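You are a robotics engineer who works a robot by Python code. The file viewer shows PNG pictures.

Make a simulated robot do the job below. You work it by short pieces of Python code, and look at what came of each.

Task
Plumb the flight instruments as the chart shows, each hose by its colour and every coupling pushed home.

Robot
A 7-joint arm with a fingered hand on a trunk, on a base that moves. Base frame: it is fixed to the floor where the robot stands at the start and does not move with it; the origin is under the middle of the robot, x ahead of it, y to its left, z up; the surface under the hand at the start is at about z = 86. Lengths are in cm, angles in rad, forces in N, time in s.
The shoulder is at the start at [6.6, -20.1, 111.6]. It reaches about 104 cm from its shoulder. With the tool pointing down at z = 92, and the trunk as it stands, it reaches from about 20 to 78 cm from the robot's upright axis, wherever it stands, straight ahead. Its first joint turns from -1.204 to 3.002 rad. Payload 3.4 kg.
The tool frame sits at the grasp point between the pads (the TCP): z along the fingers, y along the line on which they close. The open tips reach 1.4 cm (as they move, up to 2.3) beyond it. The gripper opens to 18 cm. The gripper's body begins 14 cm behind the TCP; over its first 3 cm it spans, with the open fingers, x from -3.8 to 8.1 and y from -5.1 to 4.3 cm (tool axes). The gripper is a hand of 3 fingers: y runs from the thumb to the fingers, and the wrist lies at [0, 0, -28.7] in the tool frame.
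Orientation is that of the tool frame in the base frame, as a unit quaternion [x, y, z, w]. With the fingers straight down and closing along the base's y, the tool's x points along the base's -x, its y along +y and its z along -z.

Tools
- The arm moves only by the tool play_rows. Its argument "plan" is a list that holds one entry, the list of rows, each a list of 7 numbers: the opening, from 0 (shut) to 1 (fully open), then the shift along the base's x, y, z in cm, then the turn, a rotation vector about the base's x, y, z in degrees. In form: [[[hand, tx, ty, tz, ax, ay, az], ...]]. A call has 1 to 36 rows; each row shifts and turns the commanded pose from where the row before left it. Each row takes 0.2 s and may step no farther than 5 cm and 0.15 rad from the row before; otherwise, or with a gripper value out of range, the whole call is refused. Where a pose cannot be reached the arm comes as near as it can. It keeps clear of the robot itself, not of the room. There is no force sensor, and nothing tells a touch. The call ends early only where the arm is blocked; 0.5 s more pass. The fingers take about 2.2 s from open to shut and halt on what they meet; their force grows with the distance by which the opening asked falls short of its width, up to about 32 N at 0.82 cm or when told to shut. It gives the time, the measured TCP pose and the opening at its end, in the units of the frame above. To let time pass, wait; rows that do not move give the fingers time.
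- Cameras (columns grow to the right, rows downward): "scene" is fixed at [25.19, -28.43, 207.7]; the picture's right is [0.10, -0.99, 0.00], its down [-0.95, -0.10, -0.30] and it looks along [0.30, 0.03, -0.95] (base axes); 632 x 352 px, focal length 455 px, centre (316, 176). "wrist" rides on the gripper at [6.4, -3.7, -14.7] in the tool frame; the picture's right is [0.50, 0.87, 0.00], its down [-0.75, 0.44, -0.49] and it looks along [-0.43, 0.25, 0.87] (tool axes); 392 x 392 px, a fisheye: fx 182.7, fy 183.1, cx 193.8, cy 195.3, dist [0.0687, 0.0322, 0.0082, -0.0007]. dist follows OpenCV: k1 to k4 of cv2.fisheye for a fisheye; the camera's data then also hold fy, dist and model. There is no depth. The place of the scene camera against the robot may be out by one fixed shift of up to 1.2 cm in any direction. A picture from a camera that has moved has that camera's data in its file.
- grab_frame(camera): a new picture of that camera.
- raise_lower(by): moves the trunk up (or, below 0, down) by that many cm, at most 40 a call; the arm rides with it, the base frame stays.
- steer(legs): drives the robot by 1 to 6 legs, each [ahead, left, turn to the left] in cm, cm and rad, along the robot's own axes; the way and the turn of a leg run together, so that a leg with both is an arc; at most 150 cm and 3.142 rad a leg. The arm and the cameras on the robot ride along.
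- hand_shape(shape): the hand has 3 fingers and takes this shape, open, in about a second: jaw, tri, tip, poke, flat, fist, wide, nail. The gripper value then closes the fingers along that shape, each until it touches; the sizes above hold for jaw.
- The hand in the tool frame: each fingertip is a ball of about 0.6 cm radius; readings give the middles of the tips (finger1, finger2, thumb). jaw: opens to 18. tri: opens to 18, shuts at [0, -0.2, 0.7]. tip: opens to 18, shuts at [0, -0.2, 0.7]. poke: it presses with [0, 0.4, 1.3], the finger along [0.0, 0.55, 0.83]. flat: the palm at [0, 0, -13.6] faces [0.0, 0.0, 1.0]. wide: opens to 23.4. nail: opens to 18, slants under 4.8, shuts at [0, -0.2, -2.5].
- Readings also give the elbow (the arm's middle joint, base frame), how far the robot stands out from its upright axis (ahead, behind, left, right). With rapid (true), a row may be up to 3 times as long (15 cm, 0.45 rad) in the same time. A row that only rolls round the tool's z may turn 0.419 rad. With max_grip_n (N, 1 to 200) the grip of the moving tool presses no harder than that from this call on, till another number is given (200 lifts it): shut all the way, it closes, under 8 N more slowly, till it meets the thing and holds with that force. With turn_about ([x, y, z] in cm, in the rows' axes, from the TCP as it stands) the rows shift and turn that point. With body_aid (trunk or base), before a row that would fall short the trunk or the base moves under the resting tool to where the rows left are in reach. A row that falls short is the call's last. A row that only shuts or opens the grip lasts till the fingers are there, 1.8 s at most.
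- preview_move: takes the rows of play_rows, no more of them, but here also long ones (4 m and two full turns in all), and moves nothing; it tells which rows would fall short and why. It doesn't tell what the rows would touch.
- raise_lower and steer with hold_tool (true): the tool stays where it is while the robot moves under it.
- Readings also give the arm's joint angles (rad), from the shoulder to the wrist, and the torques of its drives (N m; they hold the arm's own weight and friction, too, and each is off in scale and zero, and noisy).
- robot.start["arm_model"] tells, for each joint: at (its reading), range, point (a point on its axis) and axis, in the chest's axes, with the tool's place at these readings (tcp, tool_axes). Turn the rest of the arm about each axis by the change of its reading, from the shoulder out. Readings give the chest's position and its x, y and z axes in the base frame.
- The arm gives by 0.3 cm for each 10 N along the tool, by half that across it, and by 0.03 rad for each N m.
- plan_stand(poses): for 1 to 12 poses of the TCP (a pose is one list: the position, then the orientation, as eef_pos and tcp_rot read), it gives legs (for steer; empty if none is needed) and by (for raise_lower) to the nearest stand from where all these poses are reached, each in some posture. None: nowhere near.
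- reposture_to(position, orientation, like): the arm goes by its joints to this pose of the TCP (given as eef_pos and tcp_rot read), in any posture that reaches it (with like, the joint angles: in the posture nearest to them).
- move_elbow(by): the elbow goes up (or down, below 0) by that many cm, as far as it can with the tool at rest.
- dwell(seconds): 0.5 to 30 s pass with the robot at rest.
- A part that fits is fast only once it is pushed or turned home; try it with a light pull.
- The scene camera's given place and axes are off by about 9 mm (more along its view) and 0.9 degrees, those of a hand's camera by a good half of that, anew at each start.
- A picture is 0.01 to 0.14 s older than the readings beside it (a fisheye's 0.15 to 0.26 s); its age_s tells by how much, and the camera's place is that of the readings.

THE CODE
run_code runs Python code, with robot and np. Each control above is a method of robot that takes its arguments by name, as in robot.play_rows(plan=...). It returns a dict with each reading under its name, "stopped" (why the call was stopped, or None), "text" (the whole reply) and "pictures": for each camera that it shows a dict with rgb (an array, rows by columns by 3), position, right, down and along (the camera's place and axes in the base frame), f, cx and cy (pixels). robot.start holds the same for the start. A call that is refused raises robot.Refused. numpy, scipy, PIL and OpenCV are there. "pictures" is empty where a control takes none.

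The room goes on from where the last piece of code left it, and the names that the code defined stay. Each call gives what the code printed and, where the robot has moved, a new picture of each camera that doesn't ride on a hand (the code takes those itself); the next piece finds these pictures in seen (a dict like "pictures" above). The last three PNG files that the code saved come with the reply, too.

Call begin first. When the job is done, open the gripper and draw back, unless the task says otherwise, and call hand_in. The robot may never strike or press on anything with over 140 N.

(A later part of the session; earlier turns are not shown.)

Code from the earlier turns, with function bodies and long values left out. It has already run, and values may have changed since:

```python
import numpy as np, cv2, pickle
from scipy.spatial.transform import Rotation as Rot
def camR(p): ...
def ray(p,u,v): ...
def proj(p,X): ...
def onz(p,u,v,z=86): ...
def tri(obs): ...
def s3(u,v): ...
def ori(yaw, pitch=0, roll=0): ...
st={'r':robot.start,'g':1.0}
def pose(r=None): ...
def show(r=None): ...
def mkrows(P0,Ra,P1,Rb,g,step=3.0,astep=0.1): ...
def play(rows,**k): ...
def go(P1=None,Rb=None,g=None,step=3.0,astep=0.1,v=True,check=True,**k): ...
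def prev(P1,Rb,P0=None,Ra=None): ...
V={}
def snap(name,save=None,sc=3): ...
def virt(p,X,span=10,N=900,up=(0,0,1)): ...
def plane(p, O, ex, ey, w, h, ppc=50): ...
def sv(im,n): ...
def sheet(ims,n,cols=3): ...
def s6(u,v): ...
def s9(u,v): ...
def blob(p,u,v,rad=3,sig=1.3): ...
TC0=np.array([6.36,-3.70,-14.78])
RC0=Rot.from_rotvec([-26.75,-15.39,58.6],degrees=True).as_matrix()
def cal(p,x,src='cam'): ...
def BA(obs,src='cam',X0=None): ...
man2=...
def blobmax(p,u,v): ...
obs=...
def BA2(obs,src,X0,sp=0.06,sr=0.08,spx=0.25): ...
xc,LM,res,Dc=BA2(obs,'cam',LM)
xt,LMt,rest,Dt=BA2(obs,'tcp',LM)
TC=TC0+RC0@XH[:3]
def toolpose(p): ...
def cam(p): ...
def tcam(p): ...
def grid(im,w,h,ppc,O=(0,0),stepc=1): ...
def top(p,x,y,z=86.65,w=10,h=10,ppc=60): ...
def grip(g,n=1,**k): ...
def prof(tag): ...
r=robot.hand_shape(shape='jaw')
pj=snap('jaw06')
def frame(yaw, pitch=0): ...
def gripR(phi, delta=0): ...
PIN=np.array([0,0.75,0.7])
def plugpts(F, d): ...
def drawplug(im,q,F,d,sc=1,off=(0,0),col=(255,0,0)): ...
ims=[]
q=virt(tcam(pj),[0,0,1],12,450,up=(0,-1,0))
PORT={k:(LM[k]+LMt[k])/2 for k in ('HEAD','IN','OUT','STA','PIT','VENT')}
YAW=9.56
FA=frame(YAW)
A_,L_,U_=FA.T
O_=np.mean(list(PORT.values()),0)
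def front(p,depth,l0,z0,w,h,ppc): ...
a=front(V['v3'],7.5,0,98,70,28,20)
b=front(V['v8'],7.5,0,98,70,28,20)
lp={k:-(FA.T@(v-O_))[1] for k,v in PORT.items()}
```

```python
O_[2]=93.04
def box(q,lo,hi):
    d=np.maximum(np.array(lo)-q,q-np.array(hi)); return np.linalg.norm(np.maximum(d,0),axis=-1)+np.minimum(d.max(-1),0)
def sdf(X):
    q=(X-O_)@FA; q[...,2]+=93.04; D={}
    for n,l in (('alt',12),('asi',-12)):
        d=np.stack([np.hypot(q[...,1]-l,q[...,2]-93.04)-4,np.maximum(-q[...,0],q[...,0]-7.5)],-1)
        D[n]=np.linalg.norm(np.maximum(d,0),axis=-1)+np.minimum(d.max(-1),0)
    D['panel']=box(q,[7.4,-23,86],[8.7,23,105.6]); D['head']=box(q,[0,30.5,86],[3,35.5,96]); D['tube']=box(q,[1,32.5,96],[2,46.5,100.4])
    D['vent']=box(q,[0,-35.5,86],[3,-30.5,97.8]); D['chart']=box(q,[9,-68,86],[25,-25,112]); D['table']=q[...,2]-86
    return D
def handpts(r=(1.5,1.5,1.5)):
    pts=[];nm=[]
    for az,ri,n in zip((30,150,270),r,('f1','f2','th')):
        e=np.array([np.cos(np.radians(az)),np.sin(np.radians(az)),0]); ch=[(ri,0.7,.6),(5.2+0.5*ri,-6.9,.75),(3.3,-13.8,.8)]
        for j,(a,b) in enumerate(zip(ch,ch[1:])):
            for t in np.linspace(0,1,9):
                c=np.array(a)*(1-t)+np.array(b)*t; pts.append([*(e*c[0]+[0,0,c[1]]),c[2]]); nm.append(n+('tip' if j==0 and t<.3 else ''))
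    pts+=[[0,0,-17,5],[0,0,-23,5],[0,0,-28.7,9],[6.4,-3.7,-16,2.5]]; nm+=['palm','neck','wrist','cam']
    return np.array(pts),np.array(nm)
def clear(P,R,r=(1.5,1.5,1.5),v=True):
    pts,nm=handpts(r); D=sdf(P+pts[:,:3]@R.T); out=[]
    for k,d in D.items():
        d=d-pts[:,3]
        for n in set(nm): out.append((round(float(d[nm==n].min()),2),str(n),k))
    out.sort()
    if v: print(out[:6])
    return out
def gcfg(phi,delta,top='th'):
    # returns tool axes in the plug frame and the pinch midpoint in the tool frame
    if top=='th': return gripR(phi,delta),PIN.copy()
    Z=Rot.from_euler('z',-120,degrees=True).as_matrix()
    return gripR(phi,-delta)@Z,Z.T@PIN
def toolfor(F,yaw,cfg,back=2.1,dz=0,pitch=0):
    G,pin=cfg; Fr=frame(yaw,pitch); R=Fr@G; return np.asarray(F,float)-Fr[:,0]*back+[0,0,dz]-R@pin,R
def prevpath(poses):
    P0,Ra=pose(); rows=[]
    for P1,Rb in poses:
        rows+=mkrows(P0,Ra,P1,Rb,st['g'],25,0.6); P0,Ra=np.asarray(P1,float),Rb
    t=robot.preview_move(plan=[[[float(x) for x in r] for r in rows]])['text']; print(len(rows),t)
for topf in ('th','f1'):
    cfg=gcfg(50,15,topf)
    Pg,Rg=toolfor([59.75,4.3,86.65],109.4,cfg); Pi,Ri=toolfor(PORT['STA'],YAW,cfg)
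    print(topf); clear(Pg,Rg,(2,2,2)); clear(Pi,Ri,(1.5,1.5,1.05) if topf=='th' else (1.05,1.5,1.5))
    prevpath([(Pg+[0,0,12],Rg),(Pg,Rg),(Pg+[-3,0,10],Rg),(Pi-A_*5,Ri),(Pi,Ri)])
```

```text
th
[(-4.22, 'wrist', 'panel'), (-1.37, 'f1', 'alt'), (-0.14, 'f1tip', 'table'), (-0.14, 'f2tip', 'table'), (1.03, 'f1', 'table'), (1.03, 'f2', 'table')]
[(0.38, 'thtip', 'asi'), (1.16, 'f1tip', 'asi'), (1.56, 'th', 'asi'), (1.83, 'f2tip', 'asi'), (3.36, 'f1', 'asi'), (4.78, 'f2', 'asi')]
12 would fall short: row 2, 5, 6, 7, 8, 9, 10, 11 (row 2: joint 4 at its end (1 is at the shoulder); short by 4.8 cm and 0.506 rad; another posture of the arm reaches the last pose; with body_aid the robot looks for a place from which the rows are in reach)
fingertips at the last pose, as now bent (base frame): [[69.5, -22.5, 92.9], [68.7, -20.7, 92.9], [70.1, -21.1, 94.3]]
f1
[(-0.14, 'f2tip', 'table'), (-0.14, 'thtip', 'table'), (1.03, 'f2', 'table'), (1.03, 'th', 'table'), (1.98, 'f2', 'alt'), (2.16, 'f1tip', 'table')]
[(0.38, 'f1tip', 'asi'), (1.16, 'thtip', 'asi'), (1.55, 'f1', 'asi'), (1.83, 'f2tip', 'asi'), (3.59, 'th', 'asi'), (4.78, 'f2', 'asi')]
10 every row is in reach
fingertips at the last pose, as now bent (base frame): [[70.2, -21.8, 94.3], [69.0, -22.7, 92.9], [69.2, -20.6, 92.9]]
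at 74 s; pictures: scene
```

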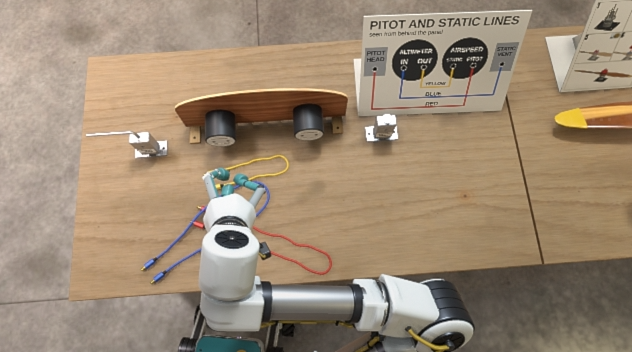

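```python
cfg=gcfg(50,15,'f1')
Pg,Rg=toolfor([59.75,4.3,86.65],109.4,cfg)
def pathclear(P1,Rb,r=(2,2,2)):
    P0,Ra=pose(); rv=Rot.from_matrix(Rb@Ra.T).as_rotvec(); best=None
    for t in np.linspace(0,1,15):
        c=clear(P0+(P1-P0)*t,Rot.from_rotvec(rv*t).as_matrix()@Ra,r,False)[0]
        if best is None or c<best[0]: best=(c,round(t,2))
    return best
print(pathclear(Pg+[-2,0,12],Rg))
go(Pg+[-2,0,12],Rg,g=0.17)
snap('g1')
go(Pg+[0,0,4],Rg)
p=snap('g2','a.png')
sheet([top(V['g1'],59,2),top(V['g2'],59,2)],'b.png',2)
print(st['r']['text'])
```

```text
((5.52, 'f2', 'alt'), np.float64(1.0))
t 78.4 pos [58.55  2.15 99.41] yaw,roll,pitch [-65.33  22.48 -46.04] w 3.05 stop None q [1.831, 0.824, -1.435, 1.883, 2.204, -1.025, 0.374]
t 79.6 pos [60.49  2.15 91.85] yaw,roll,pitch [-65.29  22.61 -46.11] w 3.05 stop None q [1.7, 0.798, -1.473, 1.827, 2.14, -0.963, 0.269]
t: 79.6
eef_pos: [60.49, 2.15, 91.85]
tcp_rot: [0.422, 0.801, 0.359, -0.226]
grip_width: 3.05
shape: jaw
fingertips: [[1.87, 1.13, 0.64], [-1.94, 1.1, 0.76], [-0.06, -2.12, 0.77]]
joint angles: [1.7, 0.798, -1.473, 1.827, 2.14, -0.963, 0.269]
joint torques: [18.31, 0.76, 8.95, -2.4, -0.02, 0.49, 0.0]
elbow: [35.62, -45.14, 111.25]
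joints allow a turn about the tool's z of: [3.142, -3.316]
trunk travel left (down, up): [-22.5, 31.7]
robot x, y, heading: [-0.04, -0.08, 0.001]
stands out: [67.6, 25.6, 23.9, 53.2]
chest position: [5.14, -0.45, 111.87]
chest axes: [[0.9873, 0.0006, -0.1589], [0.0, 1.0, 0.0042], [0.1589, -0.0042, 0.9873]]
at 80 s; pictures: scene, a.png, b.png
```

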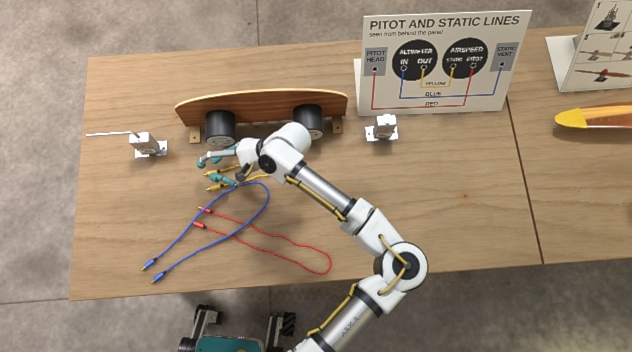

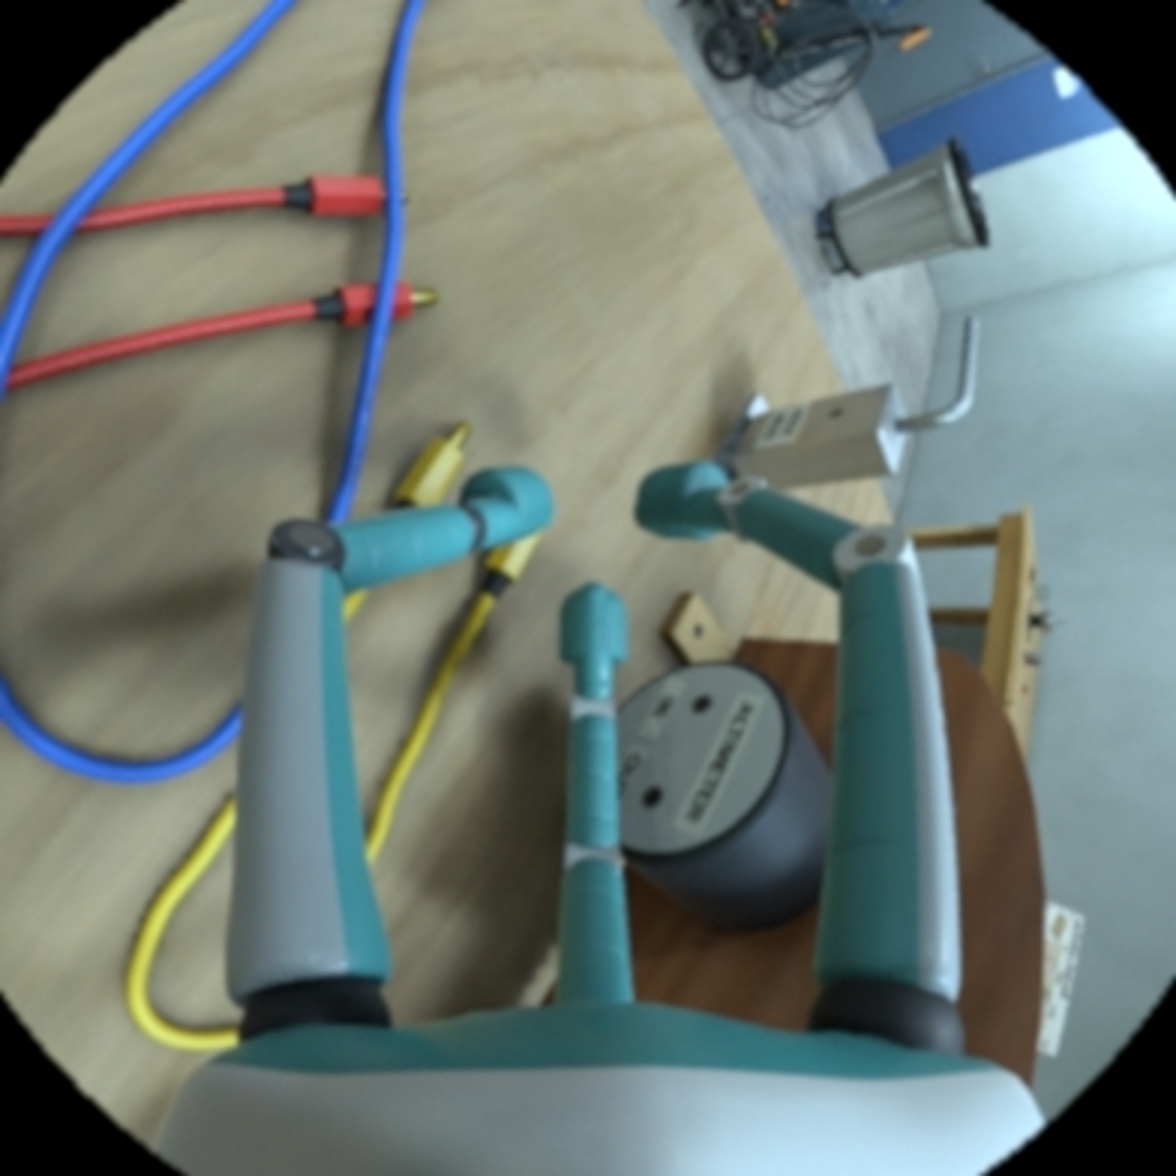

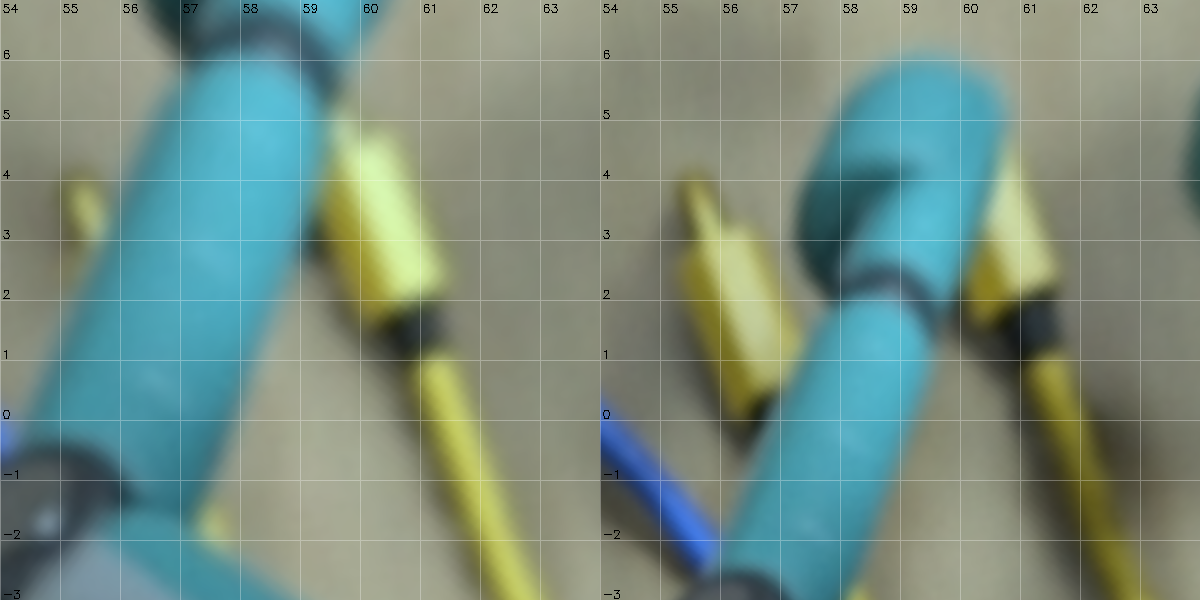

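```python
go(Pg+[-4,0,12],Rg,g=0.45)
snap('g3')
for i,(k,b,dz,dl) in enumerate([('IN',7,3,0),('OUT',6,0,-2),('STA',6,1,1),('PIT',6,3,-4),('VENT',6,1,0)]):
    Pi,Ri=toolfor(PORT[k],YAW,cfg); Pi=Pi-A_*b+U_*dz+L_*dl
    print(k,pathclear(Pi,Ri,(4.7,4.7,4.7)))
    go(Pi,Ri); snap('i%d'%i)
sheet([cv2.resize(V[k]['rgb'],(600,600),interpolation=cv2.INTER_CUBIC) for k in ('g3','i0','i1','i2','i3','i4')],'a.png')
```

```text
t 80.8 pos [56.27  2.41 99.32] yaw,roll,pitch [-65.21  22.32 -45.59] w 7.97 stop None q [1.836, 0.857, -1.436, 1.97, 2.18, -0.998, 0.431]
IN ((5.51, 'f2', 'alt'), np.float64(0.0))
t 85.0 pos [58.09  1.01 97.21] yaw,roll,pitch [-164.81   22.28  -45.8 ] w 7.98 stop None q [1.785, 0.415, -1.637, 2.409, 0.785, -1.908, 3.016]
OUT ((4.67, 'f1tip', 'alt'), np.float64(0.93))
t 86.2 pos [60.12 -4.68 93.89] yaw,roll,pitch [-164.88   22.87  -45.68] w 7.98 stop None q [1.731, 0.581, -1.716, 2.435, 0.648, -1.801, 2.936]
STA ((4.36, 'f1tip', 'asi'), np.float64(1.0))
t 87.9 pos [ 62.61 -21.46  95.11] yaw,roll,pitch [-165.38   22.61  -46.13] w 7.98 stop None q [1.747, 1.096, -1.709, 2.496, 0.597, -1.47, 2.63]
PIT ((4.61, 'f1tip', 'asi'), np.float64(0.14))
t 89.3 pos [ 64.43 -30.31  97.2 ] yaw,roll,pitch [-165.17   22.45  -46.12] w 7.98 stop None q [1.754, 1.302, -1.632, 2.423, 0.698, -1.286, 2.405]
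VENT ((4.17, 'f1tip', 'vent'), np.float64(1.0))
t 91.1 pos [ 66.99 -44.92  94.95] yaw,roll,pitch [-165.12   22.41  -45.85] w 7.98 stop None q [1.674, 1.515, -1.583, 2.196, 0.81, -0.955, 2.079]
at 91 s; pictures: scene, a.png
```

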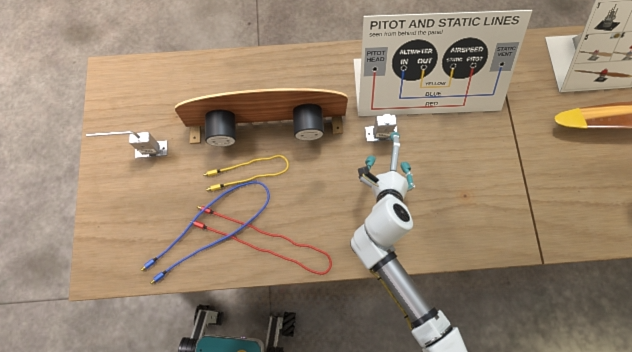

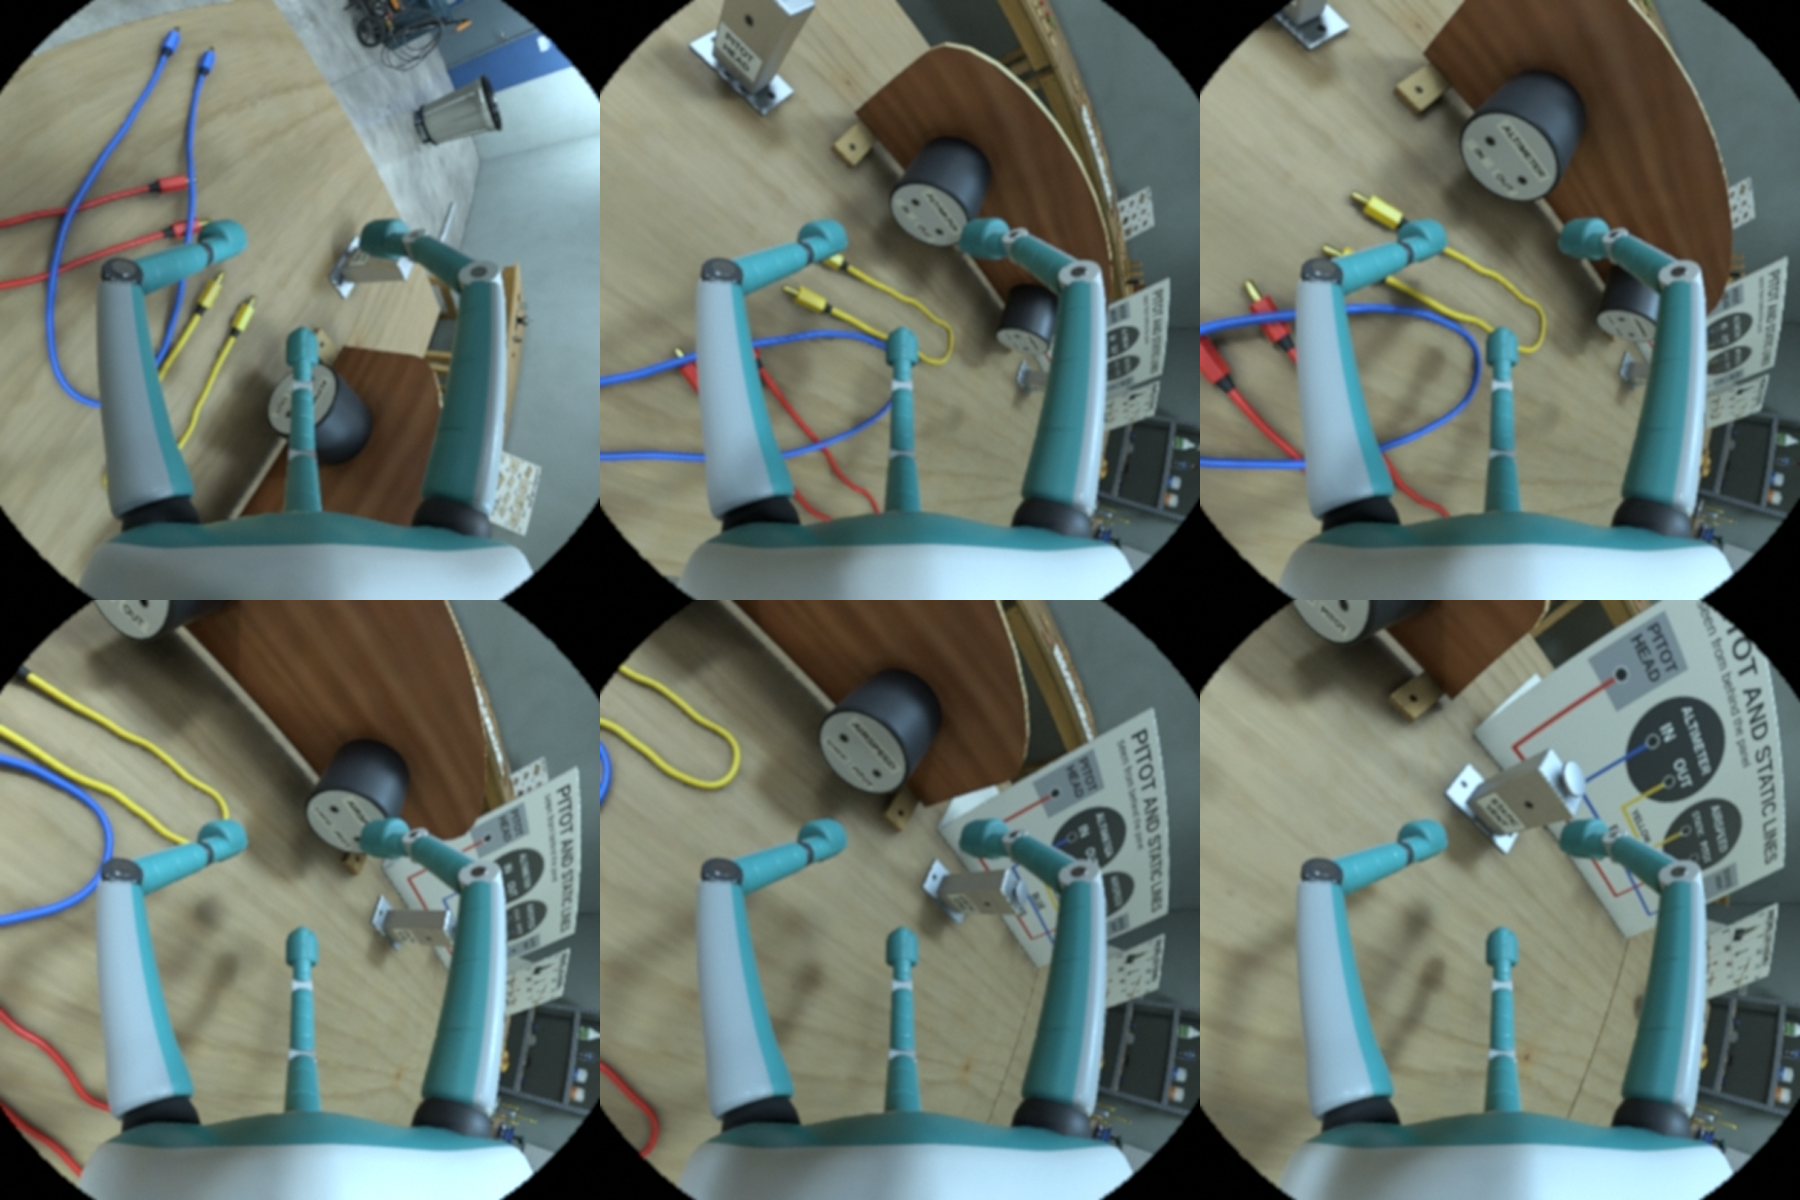

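```python
LMm={k:(LM[k]+LMt[k])/2 for k in LM}
def detect(vns,keys,rad=4):
    tiles=[];cand=[]
    for k in keys:
        for vn in vns:
            p=V[vn]; u,v=proj(cam(p),LMm[k])
            if not(7<u<384 and 7<v<384): continue
            if k in man2:
                q=dict(p); q['rgb']=np.stack([p['rgb'].max(2)]*3,2); b=blob(q,u,v,rad,2.0)
            else: b=blob(p,u,v,rad)
            if b is None or b[2]<0.06 or b[3]<0.3: continue
            cand.append((k,vn,b[0],b[1]))
            M=np.array([[5,0,60-5*b[0]],[0,5,60-5*b[1]]]); t=cv2.warpAffine(p['rgb'],M,(120,120),flags=cv2.INTER_CUBIC)
            cv2.circle(t,(60,60),1,(255,0,0),-1); cv2.circle(t,(int(60+5*(u-b[0])),int(60+5*(v-b[1]))),2,(0,255,0),-1); cv2.putText(t,f'{len(cand)-1} {k} {vn}',(2,12),0,0.42,(255,255,0),1); tiles.append(t)
    sheet(tiles,'a.png',12); return cand
cand=detect(['g1','g2','g3','i0','i1','i2','i3','i4','jaw06'],list(LMm))
```

```text
at 91 s; pictures: a.png
```

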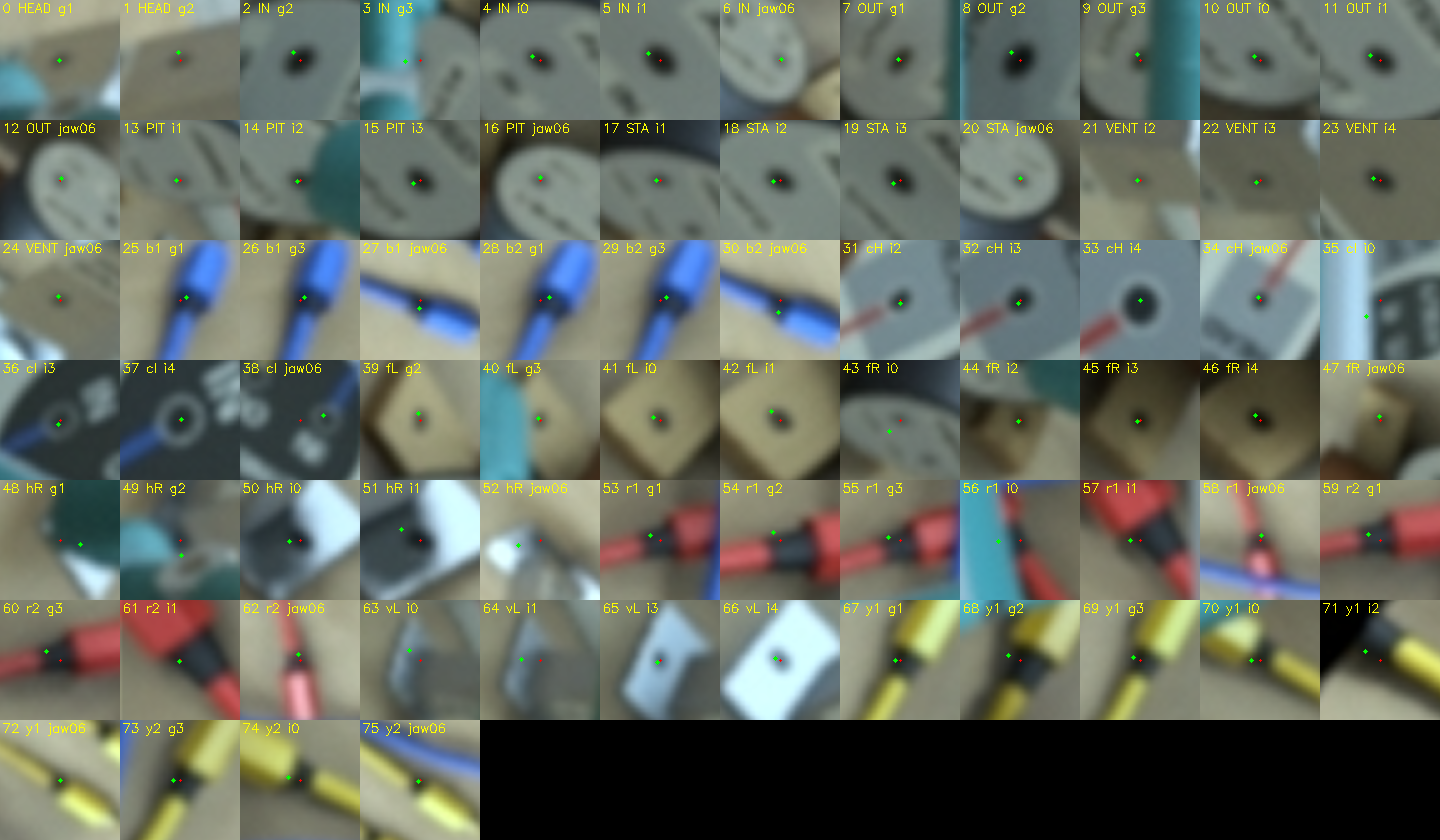

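```python
good=[0,1,2,4,5,6,7,8,10,11,12,13,15,16,18,19,20,21,22,23,24,31,32,33,34,36,37,39,41,42,44,45,46,47,65,66]
obs2=[o for o in obs if o[0] not in man2]+[cand[i] for i in good]
def cal(p,x,src='cam'):
    q=dict(p)
    if src=='cam': C=camR(p); c=p['position']
    elif src=='tcp': C=p['R']@RC0; c=p['P']+p['R']@TC0
    else:
        if 'tp' not in p: p['tp']=toolpose(p)
        P,R=p['tp']; C=R@RC0; c=P+R@TC0
    q['position']=c+C@x[:3]; C=C@Rot.from_rotvec(x[3:6]).as_matrix()
    q['right'],q['down'],q['along']=C.T; return q
XH,LM3,res,D3=BA2(obs2,'avg',LMm,0.05,0.06,0.2)
for k in LM3: print(k,LM3[k],FA.T@(LM3[k]-O_))
for k in D3: print(k,D3[k][:3],np.degrees(D3[k][3:]))
print(TC,TC0+RC0@XH[:3])
```

```text
avg cost 79.41326124120103 rms 0.12311607407241347 x [-0.089  0.201 -0.829] [-0.233 -0.669 -0.219] sd [0.024 0.034 0.039] [0.052 0.043 0.043]
HEAD [63.966 21.246 93.052] [ 0.002 32.933  0.012]
IN [67.151  2.39  93.079] [ 0.012 13.811  0.039]
OUT [67.784 -1.355 93.081] [ 0.013 10.012  0.041]
PIT [ 71.825 -24.986  93.055] [  0.073 -13.962   0.015]
STA [ 71.169 -21.238  93.067] [  0.049 -10.157   0.027]
VENT [ 74.982 -43.802  93.095] [  0.062 -33.04    0.055]
cH [ 89.331 -39.13   99.91 ] [ 14.988 -30.817   6.87 ]
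cI [ 90.479 -46.887  99.879] [ 14.831 -38.656   6.839]
fL [70.034  9.551 87.33 ] [ 4.044 20.393 -5.71 ]
fR [ 76.926 -30.807  87.287] [  4.137 -20.549  -5.753]
hR [66.082 17.957 86.831] [ 1.543 29.339 -6.209]
vL [ 76.091 -39.998  86.717] [  1.788 -29.474  -6.323]
g1 [0.03  0.049 0.015] [-0.043  0.016  0.008]
g2 [-0.043 -0.082 -0.039] [ 0.07   0.021 -0.001]
i0 [-0.021 -0.032 -0.001] [ 0.011 -0.005 -0.034]
i1 [-0.049 -0.02  -0.113] [ 0.035 -0.044  0.035]
i2 [0.001 0.023 0.021] [-0.015  0.003  0.006]
i3 [0.002 0.047 0.045] [-0.044 -0.011  0.007]
i4 [ 0.006 -0.014 -0.032] [ 0.011 -0.024  0.083]
jaw06 [ 0.013  0.021 -0.066] [ 0.033 -0.036  0.016]
v1 [ 0.008 -0.002 -0.061] [ 0.058 -0.036  0.043]
v10 [0.002 0.046 0.038] [-0.061  0.032 -0.03 ]
v11 [-0.025 -0.002 -0.039] [ 0.013 -0.04   0.002]
v12 [-0.01  -0.039 -0.018] [ 0.028 -0.022  0.014]
v13 [ 0.016 -0.025  0.005] [0.02  0.015 0.011]
v14 [0.003 0.036 0.055] [-0.025  0.023 -0.013]
v2 [-0.049 -0.061 -0.003] [ 0.038 -0.037 -0.034]
v3 [-0.004 -0.006  0.062] [-0.028 -0.006  0.031]
v4 [0.125 0.063 0.008] [-0.029  0.019  0.037]
v5 [ 0.044 -0.016  0.012] [ 0.007  0.04  -0.008]
v6 [0.017 0.017 0.084] [-0.055  0.053 -0.074]
v7 [-0.004 -0.06  -0.093] [ 0.047 -0.066  0.062]
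v8 [0.013 0.008 0.15 ] [-0.07   0.189 -0.192]
v9 [-0.04   0.036 -0.01 ] [-0.006 -0.005 -0.048]
[  6.632  -3.789 -15.591] [  6.518  -3.894 -15.6  ]
at 91 s; pictures: none, as the robot has not moved
```

```python
TC=TC0+RC0@XH[:3]; RC=RC0@Rot.from_rotvec(XH[3:]).as_matrix()
LMm.update(LM3); PORT={k:LM3[k].copy() for k in PORT}
print(np.degrees(np.arctan2((PORT['VENT']-PORT['HEAD'])[0],(PORT['HEAD']-PORT['VENT'])[1])),np.degrees(np.arctan2((PORT['PIT']-PORT['IN'])[0],(PORT['IN']-PORT['PIT'])[1])))
YAW=9.63; FA=frame(YAW); A_,L_,U_=FA.T; O_=np.mean(list(PORT.values()),0)
DIM=dict(L=2.8,R=0.75,tl=1.3,tr=0.27,cl=0.8,c0=0.48,c1=0.36)
def plugpts(F,d,roll=0,up=(0,0,1)):
    d=np.asarray(d,float); e1=np.cross(up,d); e1/=np.linalg.norm(e1); e2=np.cross(d,e1)
    def c(s,r,n=24,ph=0):
        a=np.linspace(0,2*np.pi,n,endpoint=False)+ph; return F+d*s+r*(np.cos(a)[:,None]*e1+np.sin(a)[:,None]*e2)
    D=DIM; ph=np.radians(roll)
    return [np.vstack([c(0,D['tr']),c(D['tl'],D['tr'])]),np.vstack([c(0,D['R'],6,ph),c(-D['L'],D['R'],6,ph)]),np.vstack([c(-D['L'],D['c0']),c(-D['L']-D['cl'],D['c1'])])]
def drawplug(im,q,F,d,col=(255,0,0),roll=0,up=(0,0,1)):
    for pts in plugpts(np.asarray(F,float),d,roll,up):
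        uv=proj(q,pts); cv2.polylines(im,[cv2.convexHull(np.int32(uv*16))],True,col,1,cv2.LINE_AA,4)
def over(vn,F,yaw,pitch=0,span=7,N=450,col=(255,0,0)):
    d=frame(yaw,pitch)[:,0]; q=virt(cam(V[vn]),np.array(F)-d*1.1,span,N,up=d); im=q['rgb']; drawplug(im,q,F,d,col); cv2.putText(im,vn,(5,20),0,.7,(255,255,255),2); return im
F1=[59.8,4.27,86.7]
sheet([over(vn,F1,109.4) for vn in ('v13','v14','v1','v11','v10','v12','g3','i1')],'a.png',4)
```

```text
9.612200974846422 9.687534633147461
at 91 s; pictures: a.png
```

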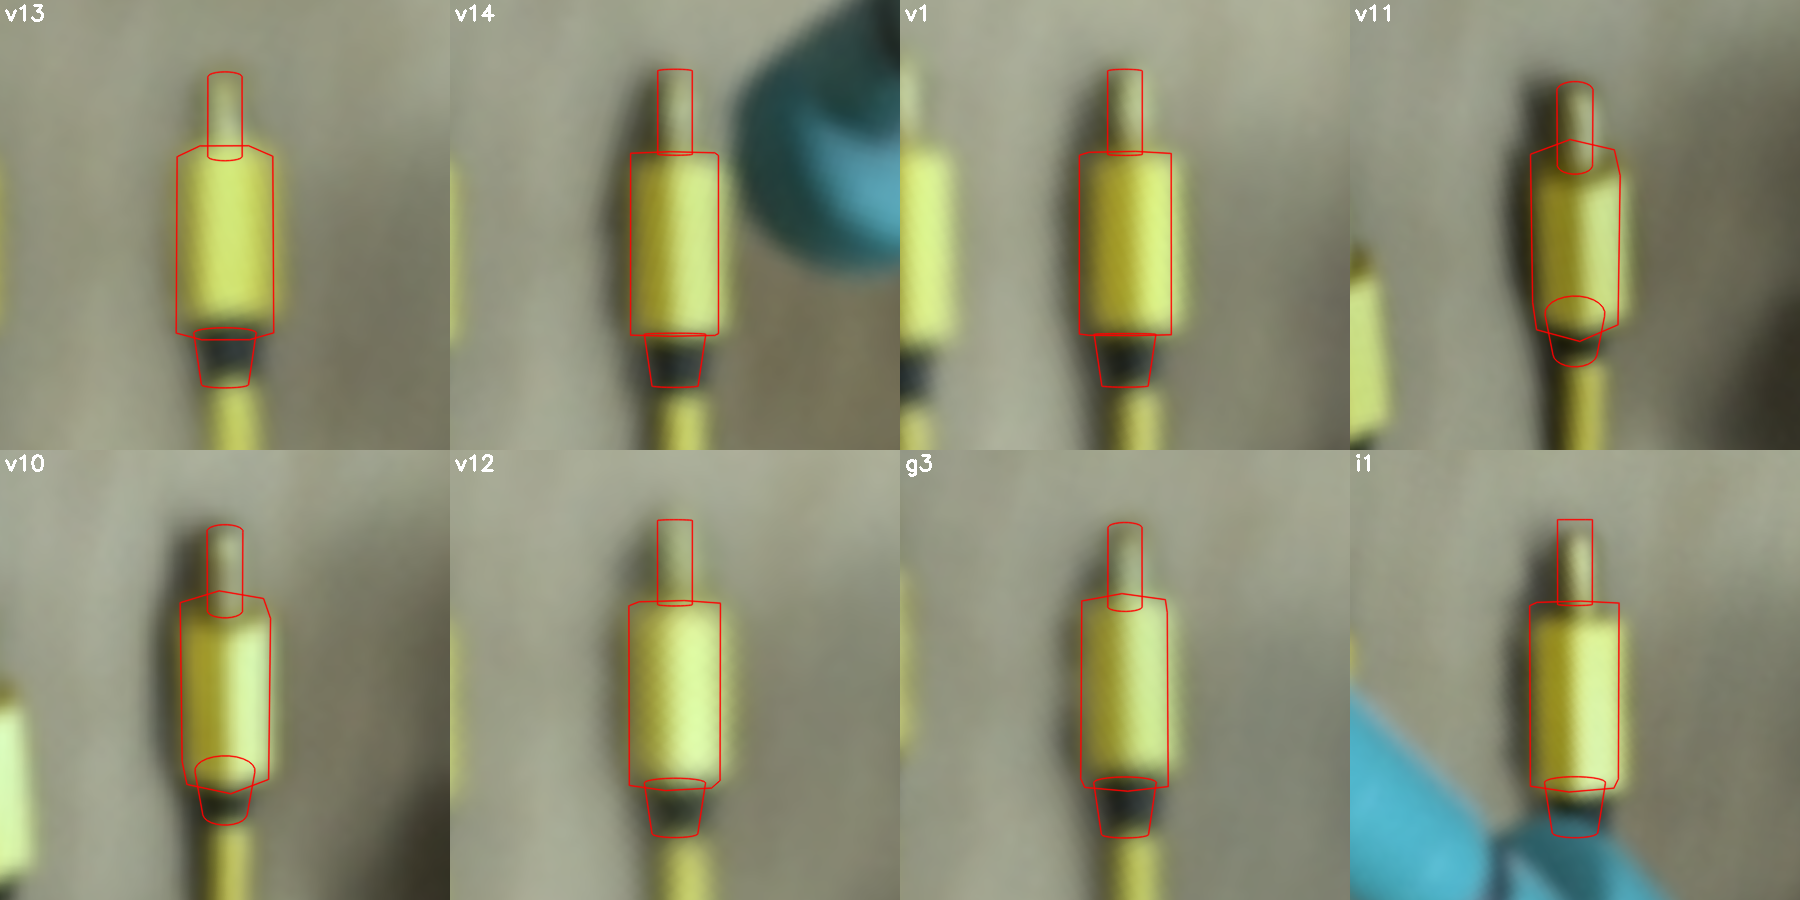

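```python
F1=np.array([59.9,4.25,86.72]); Y1=110
PIN=np.array([0,0.8,0.7]); cfg=gcfg(50,15,'f1')
Pg,Rg=toolfor(F1,Y1,cfg,back=2.0)
P,R=pose(); go(P-A_*6+U_*6,g=0.17)
print(pathclear(Pg+[-2,0,12],Rg))
go(Pg+[-2,0,12],Rg)
go(Pg+[0,0,2],Rg)
def settle(): 
    r=robot.dwell(seconds=0.5); st['r']=r
def where(name):
    p=snap(name); return toolpose(p)
settle(); P,R=where('g4'); print('err',Pg+[0,0,2]-P,Rot.from_matrix(Rg@R.T).as_rotvec(degrees=True))
def mv(dP,dR=(0,0,0),g=None,n=None,step=0.6,**k):
    dP=np.asarray(dP,float); dR=np.asarray(dR,float); g=st['g'] if g is None else g
    n=n or int(max(1,np.ceil(np.linalg.norm(dP)/step),np.ceil(np.linalg.norm(dR)/4)))
    return play([[g,*(dP/n),*(dR/n)]]*n,**k)
mv(Pg+[0,0,0.25]-P,Rot.from_matrix(Rg@R.T).as_rotvec(degrees=True))
settle(); P,R=where('g5'); print('err',Pg-P,Rot.from_matrix(Rg@R.T).as_rotvec(degrees=True))
def tipsw():
    P,R=pose(); return P+np.array(st['r']['fingertips'])@R.T
print((tipsw()-F1)@frame(Y1))
sheet([over(vn,F1,Y1,span=10,N=800) for vn in ('g4','g5')],'a.png',2)
```

```text
t 92.8 pos [ 61.16 -46.   100.93] yaw,roll,pitch [-165.12   22.41  -45.85] w 3.17 stop None q [1.77, 1.656, -1.463, 2.334, 1.009, -1.079, 1.962]
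((5.41, 'f2', 'alt'), np.float64(1.0))
t 97.2 pos [ 58.51   2.49 100.15] yaw,roll,pitch [-64.66  22.53 -45.77] w 3.17 stop None q [1.815, 0.812, -1.405, 1.874, 2.196, -1.049, 0.382]
t 98.5 pos [60.64  2.33 89.84] yaw,roll,pitch [-64.76  22.42 -46.16] w 3.17 stop None q [1.658, 0.785, -1.468, 1.813, 2.122, -0.96, 0.239]
err [-0.013 -0.069  0.008] [-0.051 -0.071  0.079]
err [ 0.047  0.234 -0.193] [-0.097 -0.199  0.042]
[[-0.285 -0.37   2.523]
 [-2.853 -1.607 -0.006]
 [-1.824  1.964 -0.001]]
at 101 s; pictures: scene, a.png
```

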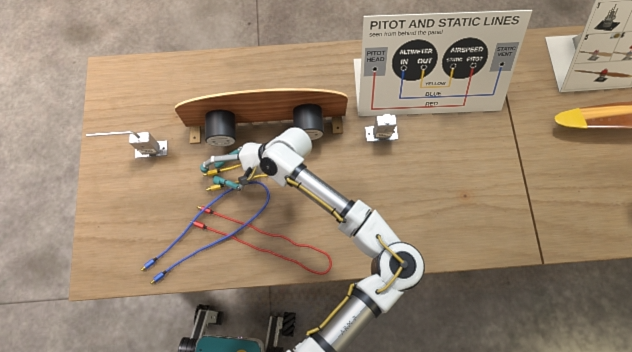

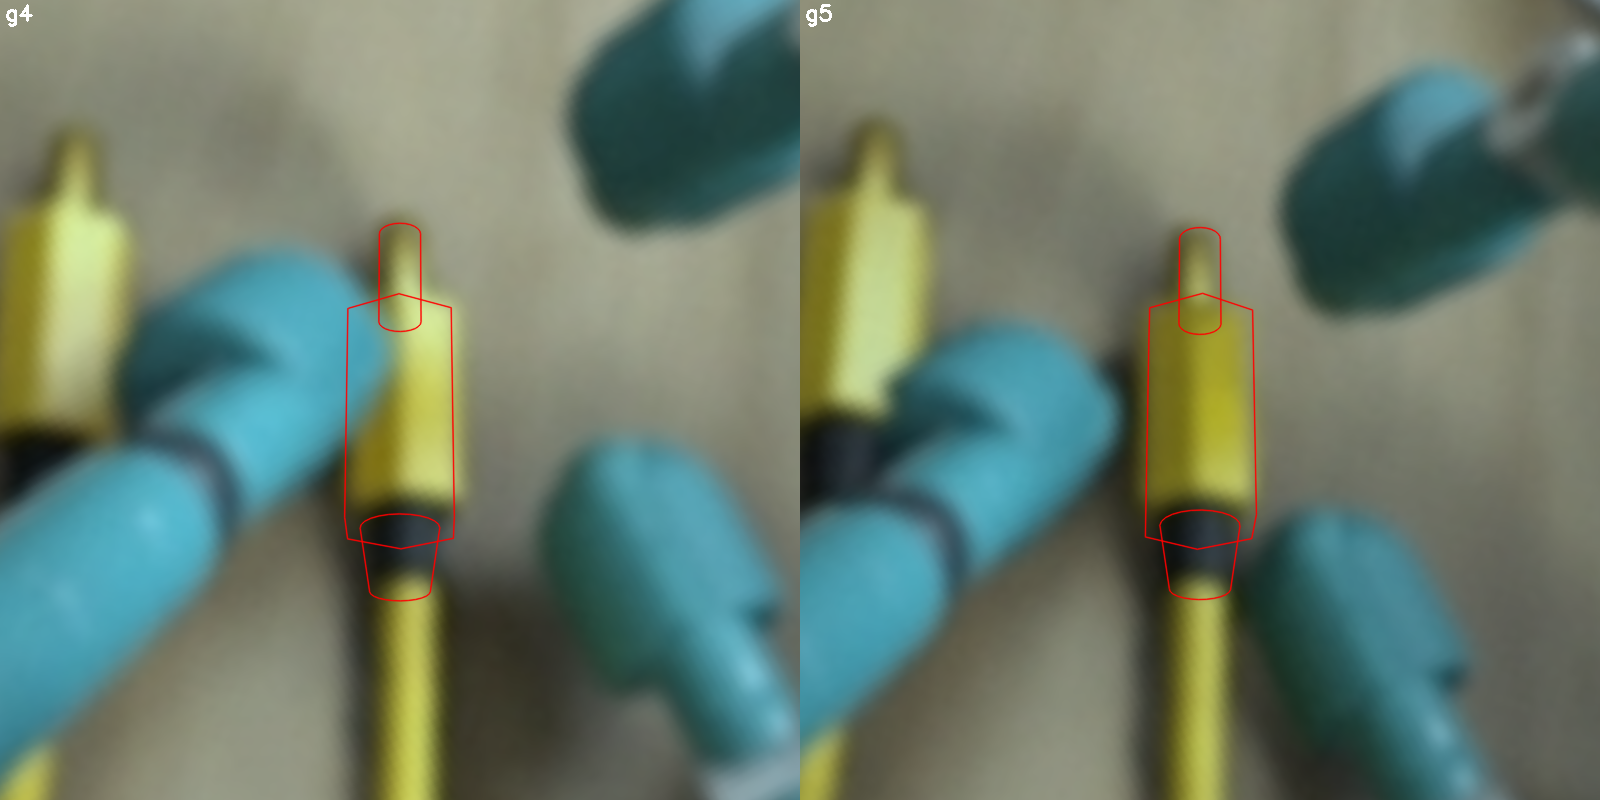

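```python
Fr=frame(Y1)
mv(Fr@[0.35,-0.1,0])
grip(0.13,1)
mv([0,0,-0.15])
grip(0.065,3)
settle(); P,R=where('g6'); print((tipsw()-F1)@Fr, st['r']['grip_width'])
sheet([over(vn,F1,Y1,span=10,N=800) for vn in ('g5','g6')],'a.png',2)
```

```text
g 0.13 w 2.36 tips [[1.54, 0.84, 0.73], [-1.62, 0.92, 0.78], [0.03, -1.83, 0.71]]
g 0.065 w 1.62 tips [[0.12, -0.12, 0.11], [0.03, 0.67, 0.34], [0.01, -0.84, 0.39]]
[[-1.363  0.221  1.178]
 [-1.492 -0.642  1.25 ]
 [-1.573  0.893  0.413]] 1.13
at 105 s; pictures: scene, a.png
```

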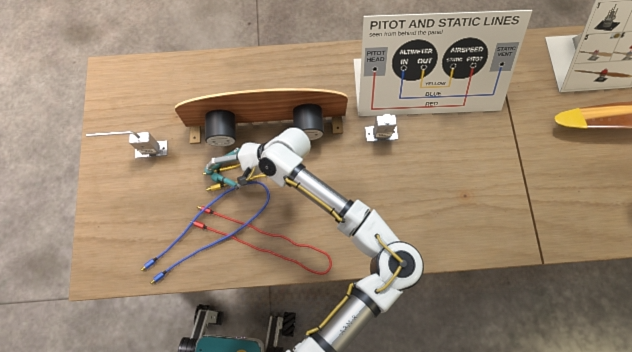

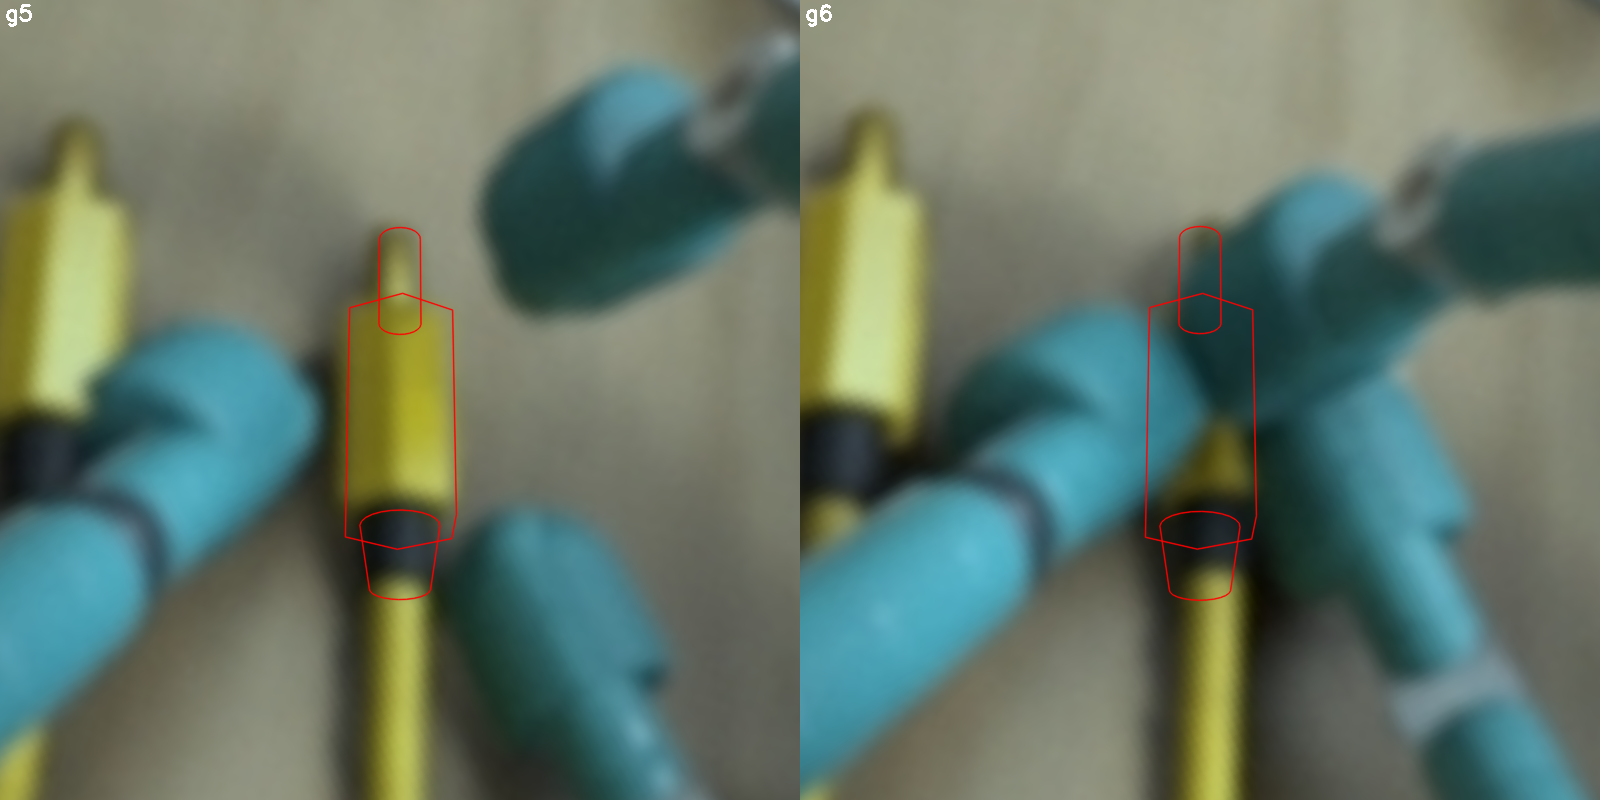

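```python
grip(0.17,2)
mv([0,0,3],step=1)
go(Pg+[-3,0,11],Rg)
go(np.array([60,2.5,97]),ori(110,0),g=0.3)
settle(); where('g7')
sheet([over(vn,F1,Y1,span=10,N=800) for vn in ('g7',)],'a.png',1)
print(st['r']['text'])
```

```text
g 0.17 w 2.51 tips [[0.72, 0.44, 0.32], [-0.84, 0.65, 0.37], [0.08, -1.67, 0.5]]
t 110.0 pos [57.43  2.58 98.96] yaw,roll,pitch [-64.66  22.47 -45.86] w 3.05 stop None q [1.801, 0.833, -1.412, 1.918, 2.182, -1.023, 0.391]
t 116.6 pos [60.21  2.37 96.97] yaw,roll,pitch [110.2    0.2    0.28] w 5.22 stop None q [1.895, 0.326, -1.421, 1.669, 1.756, -1.758, -2.122]
t: 117.1
eef_pos: [60.22, 2.37, 96.95]
tcp_rot: [0.82, -0.572, -0.003, 0.0]
grip_width: 5.22
shape: jaw
fingertips: [[2.92, 1.59, 0.69], [-2.86, 1.61, 0.79], [-0.02, -3.31, 0.78]]
joint angles: [1.894, 0.326, -1.421, 1.669, 1.756, -1.758, -2.122]
joint torques: [20.31, 1.45, 8.38, -3.86, -0.3, 0.08, -0.03]
elbow: [43.37, -29.65, 118.64]
trunk travel left (down, up): [-22.5, 31.7]
robot x, y, heading: [-0.04, -0.08, 0.001]
stands out: [68.2, 25.6, 23.9, 36.5]
chest position: [4.91, -0.29, 112.14]
chest axes: [[0.9878, 0.0004, -0.1555], [0.0, 1.0, 0.0025], [0.1555, -0.0025, 0.9878]]
at 117 s; pictures: scene, a.png
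```

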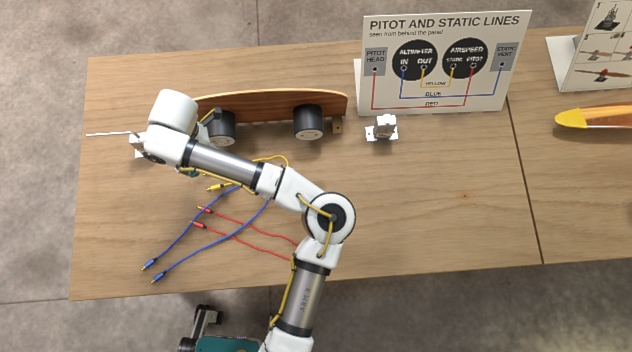

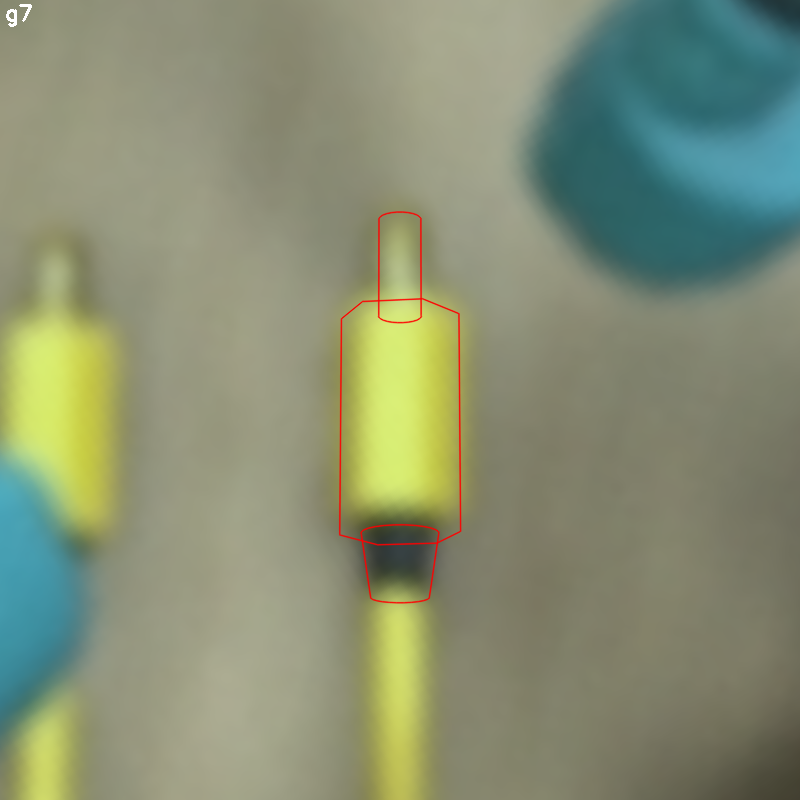

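```python
F1=F1+frame(Y1)[:,0]*0.1; Fr=frame(Y1)
Rg=ori(Y1,0); Pg=F1-Fr[:,0]*2.0-Rg@[0,-0.48,0.7]; Pg[2]=87.36
clear(Pg,Rg,(2.3,2.3,2.3))
go(Pg+[0,0,2],Rg,g=0.19)
def fix(Pt,Rt,name='tmp',dz=0):
    settle(); P,R=where(name); e=Pt-P; er=Rot.from_matrix(Rt@R.T).as_rotvec(degrees=True); print('fix',e,er); mv(e+[0,0,dz],er)
fix(Pg+[0,0,2],Rg,dz=-1.5)
fix(Pg+[0,0,0.5],Rg,dz=-0.5)
settle(); P,R=where('g8'); print(P-Pg,(tipsw()-F1)@Fr)
r=grip(0,1,max_grip_n=5); print(r['t'])
r=grip(0,2); settle(); P,R=where('g9'); print(st['r']['grip_width'],(tipsw()-F1)@Fr)
sheet([over(vn,F1,Y1,span=10,N=800) for vn in ('g8','g9')],'a.png',2)
```

```text
[(0.03, 'f1tip', 'table'), (0.03, 'f2tip', 'table'), (0.03, 'th', 'alt'), (0.03, 'thtip', 'table'), (2.82, 'f1', 'table'), (2.82, 'f2', 'table')]
t 118.2 pos [60.08  2.37 89.47] yaw,roll,pitch [110.2   -0.09   0.07] w 3.31 stop None q [1.806, 0.354, -1.494, 1.744, 1.656, -1.66, -2.1]
fix [ 0.048 -0.026 -0.04 ] [-0.119  0.097 -0.224]
fix [-0.074  0.028  0.001] [0.296 0.125 0.253]
[0.045 0.152 0.075] [[-3.897  1.59   0.172]
 [ 0.213  1.443  0.04 ]
 [-1.824 -1.998  0.078]]
g 0 w 1.79 tips [[1.4, 0.96, 0.62], [-1.56, 0.98, 0.86], [0.01, -1.56, 0.85]]
122.3
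g 0 w 1.81 tips [[1.01, 0.78, 0.57], [-1.13, 0.91, 0.55], [-0.05, -1.36, 0.66]]
1.88 [[-2.877  1.125  0.207]
 [-0.637  1.236  0.173]
 [-1.816 -1.015  0.121]]
at 124 s; pictures: scene, a.png
```

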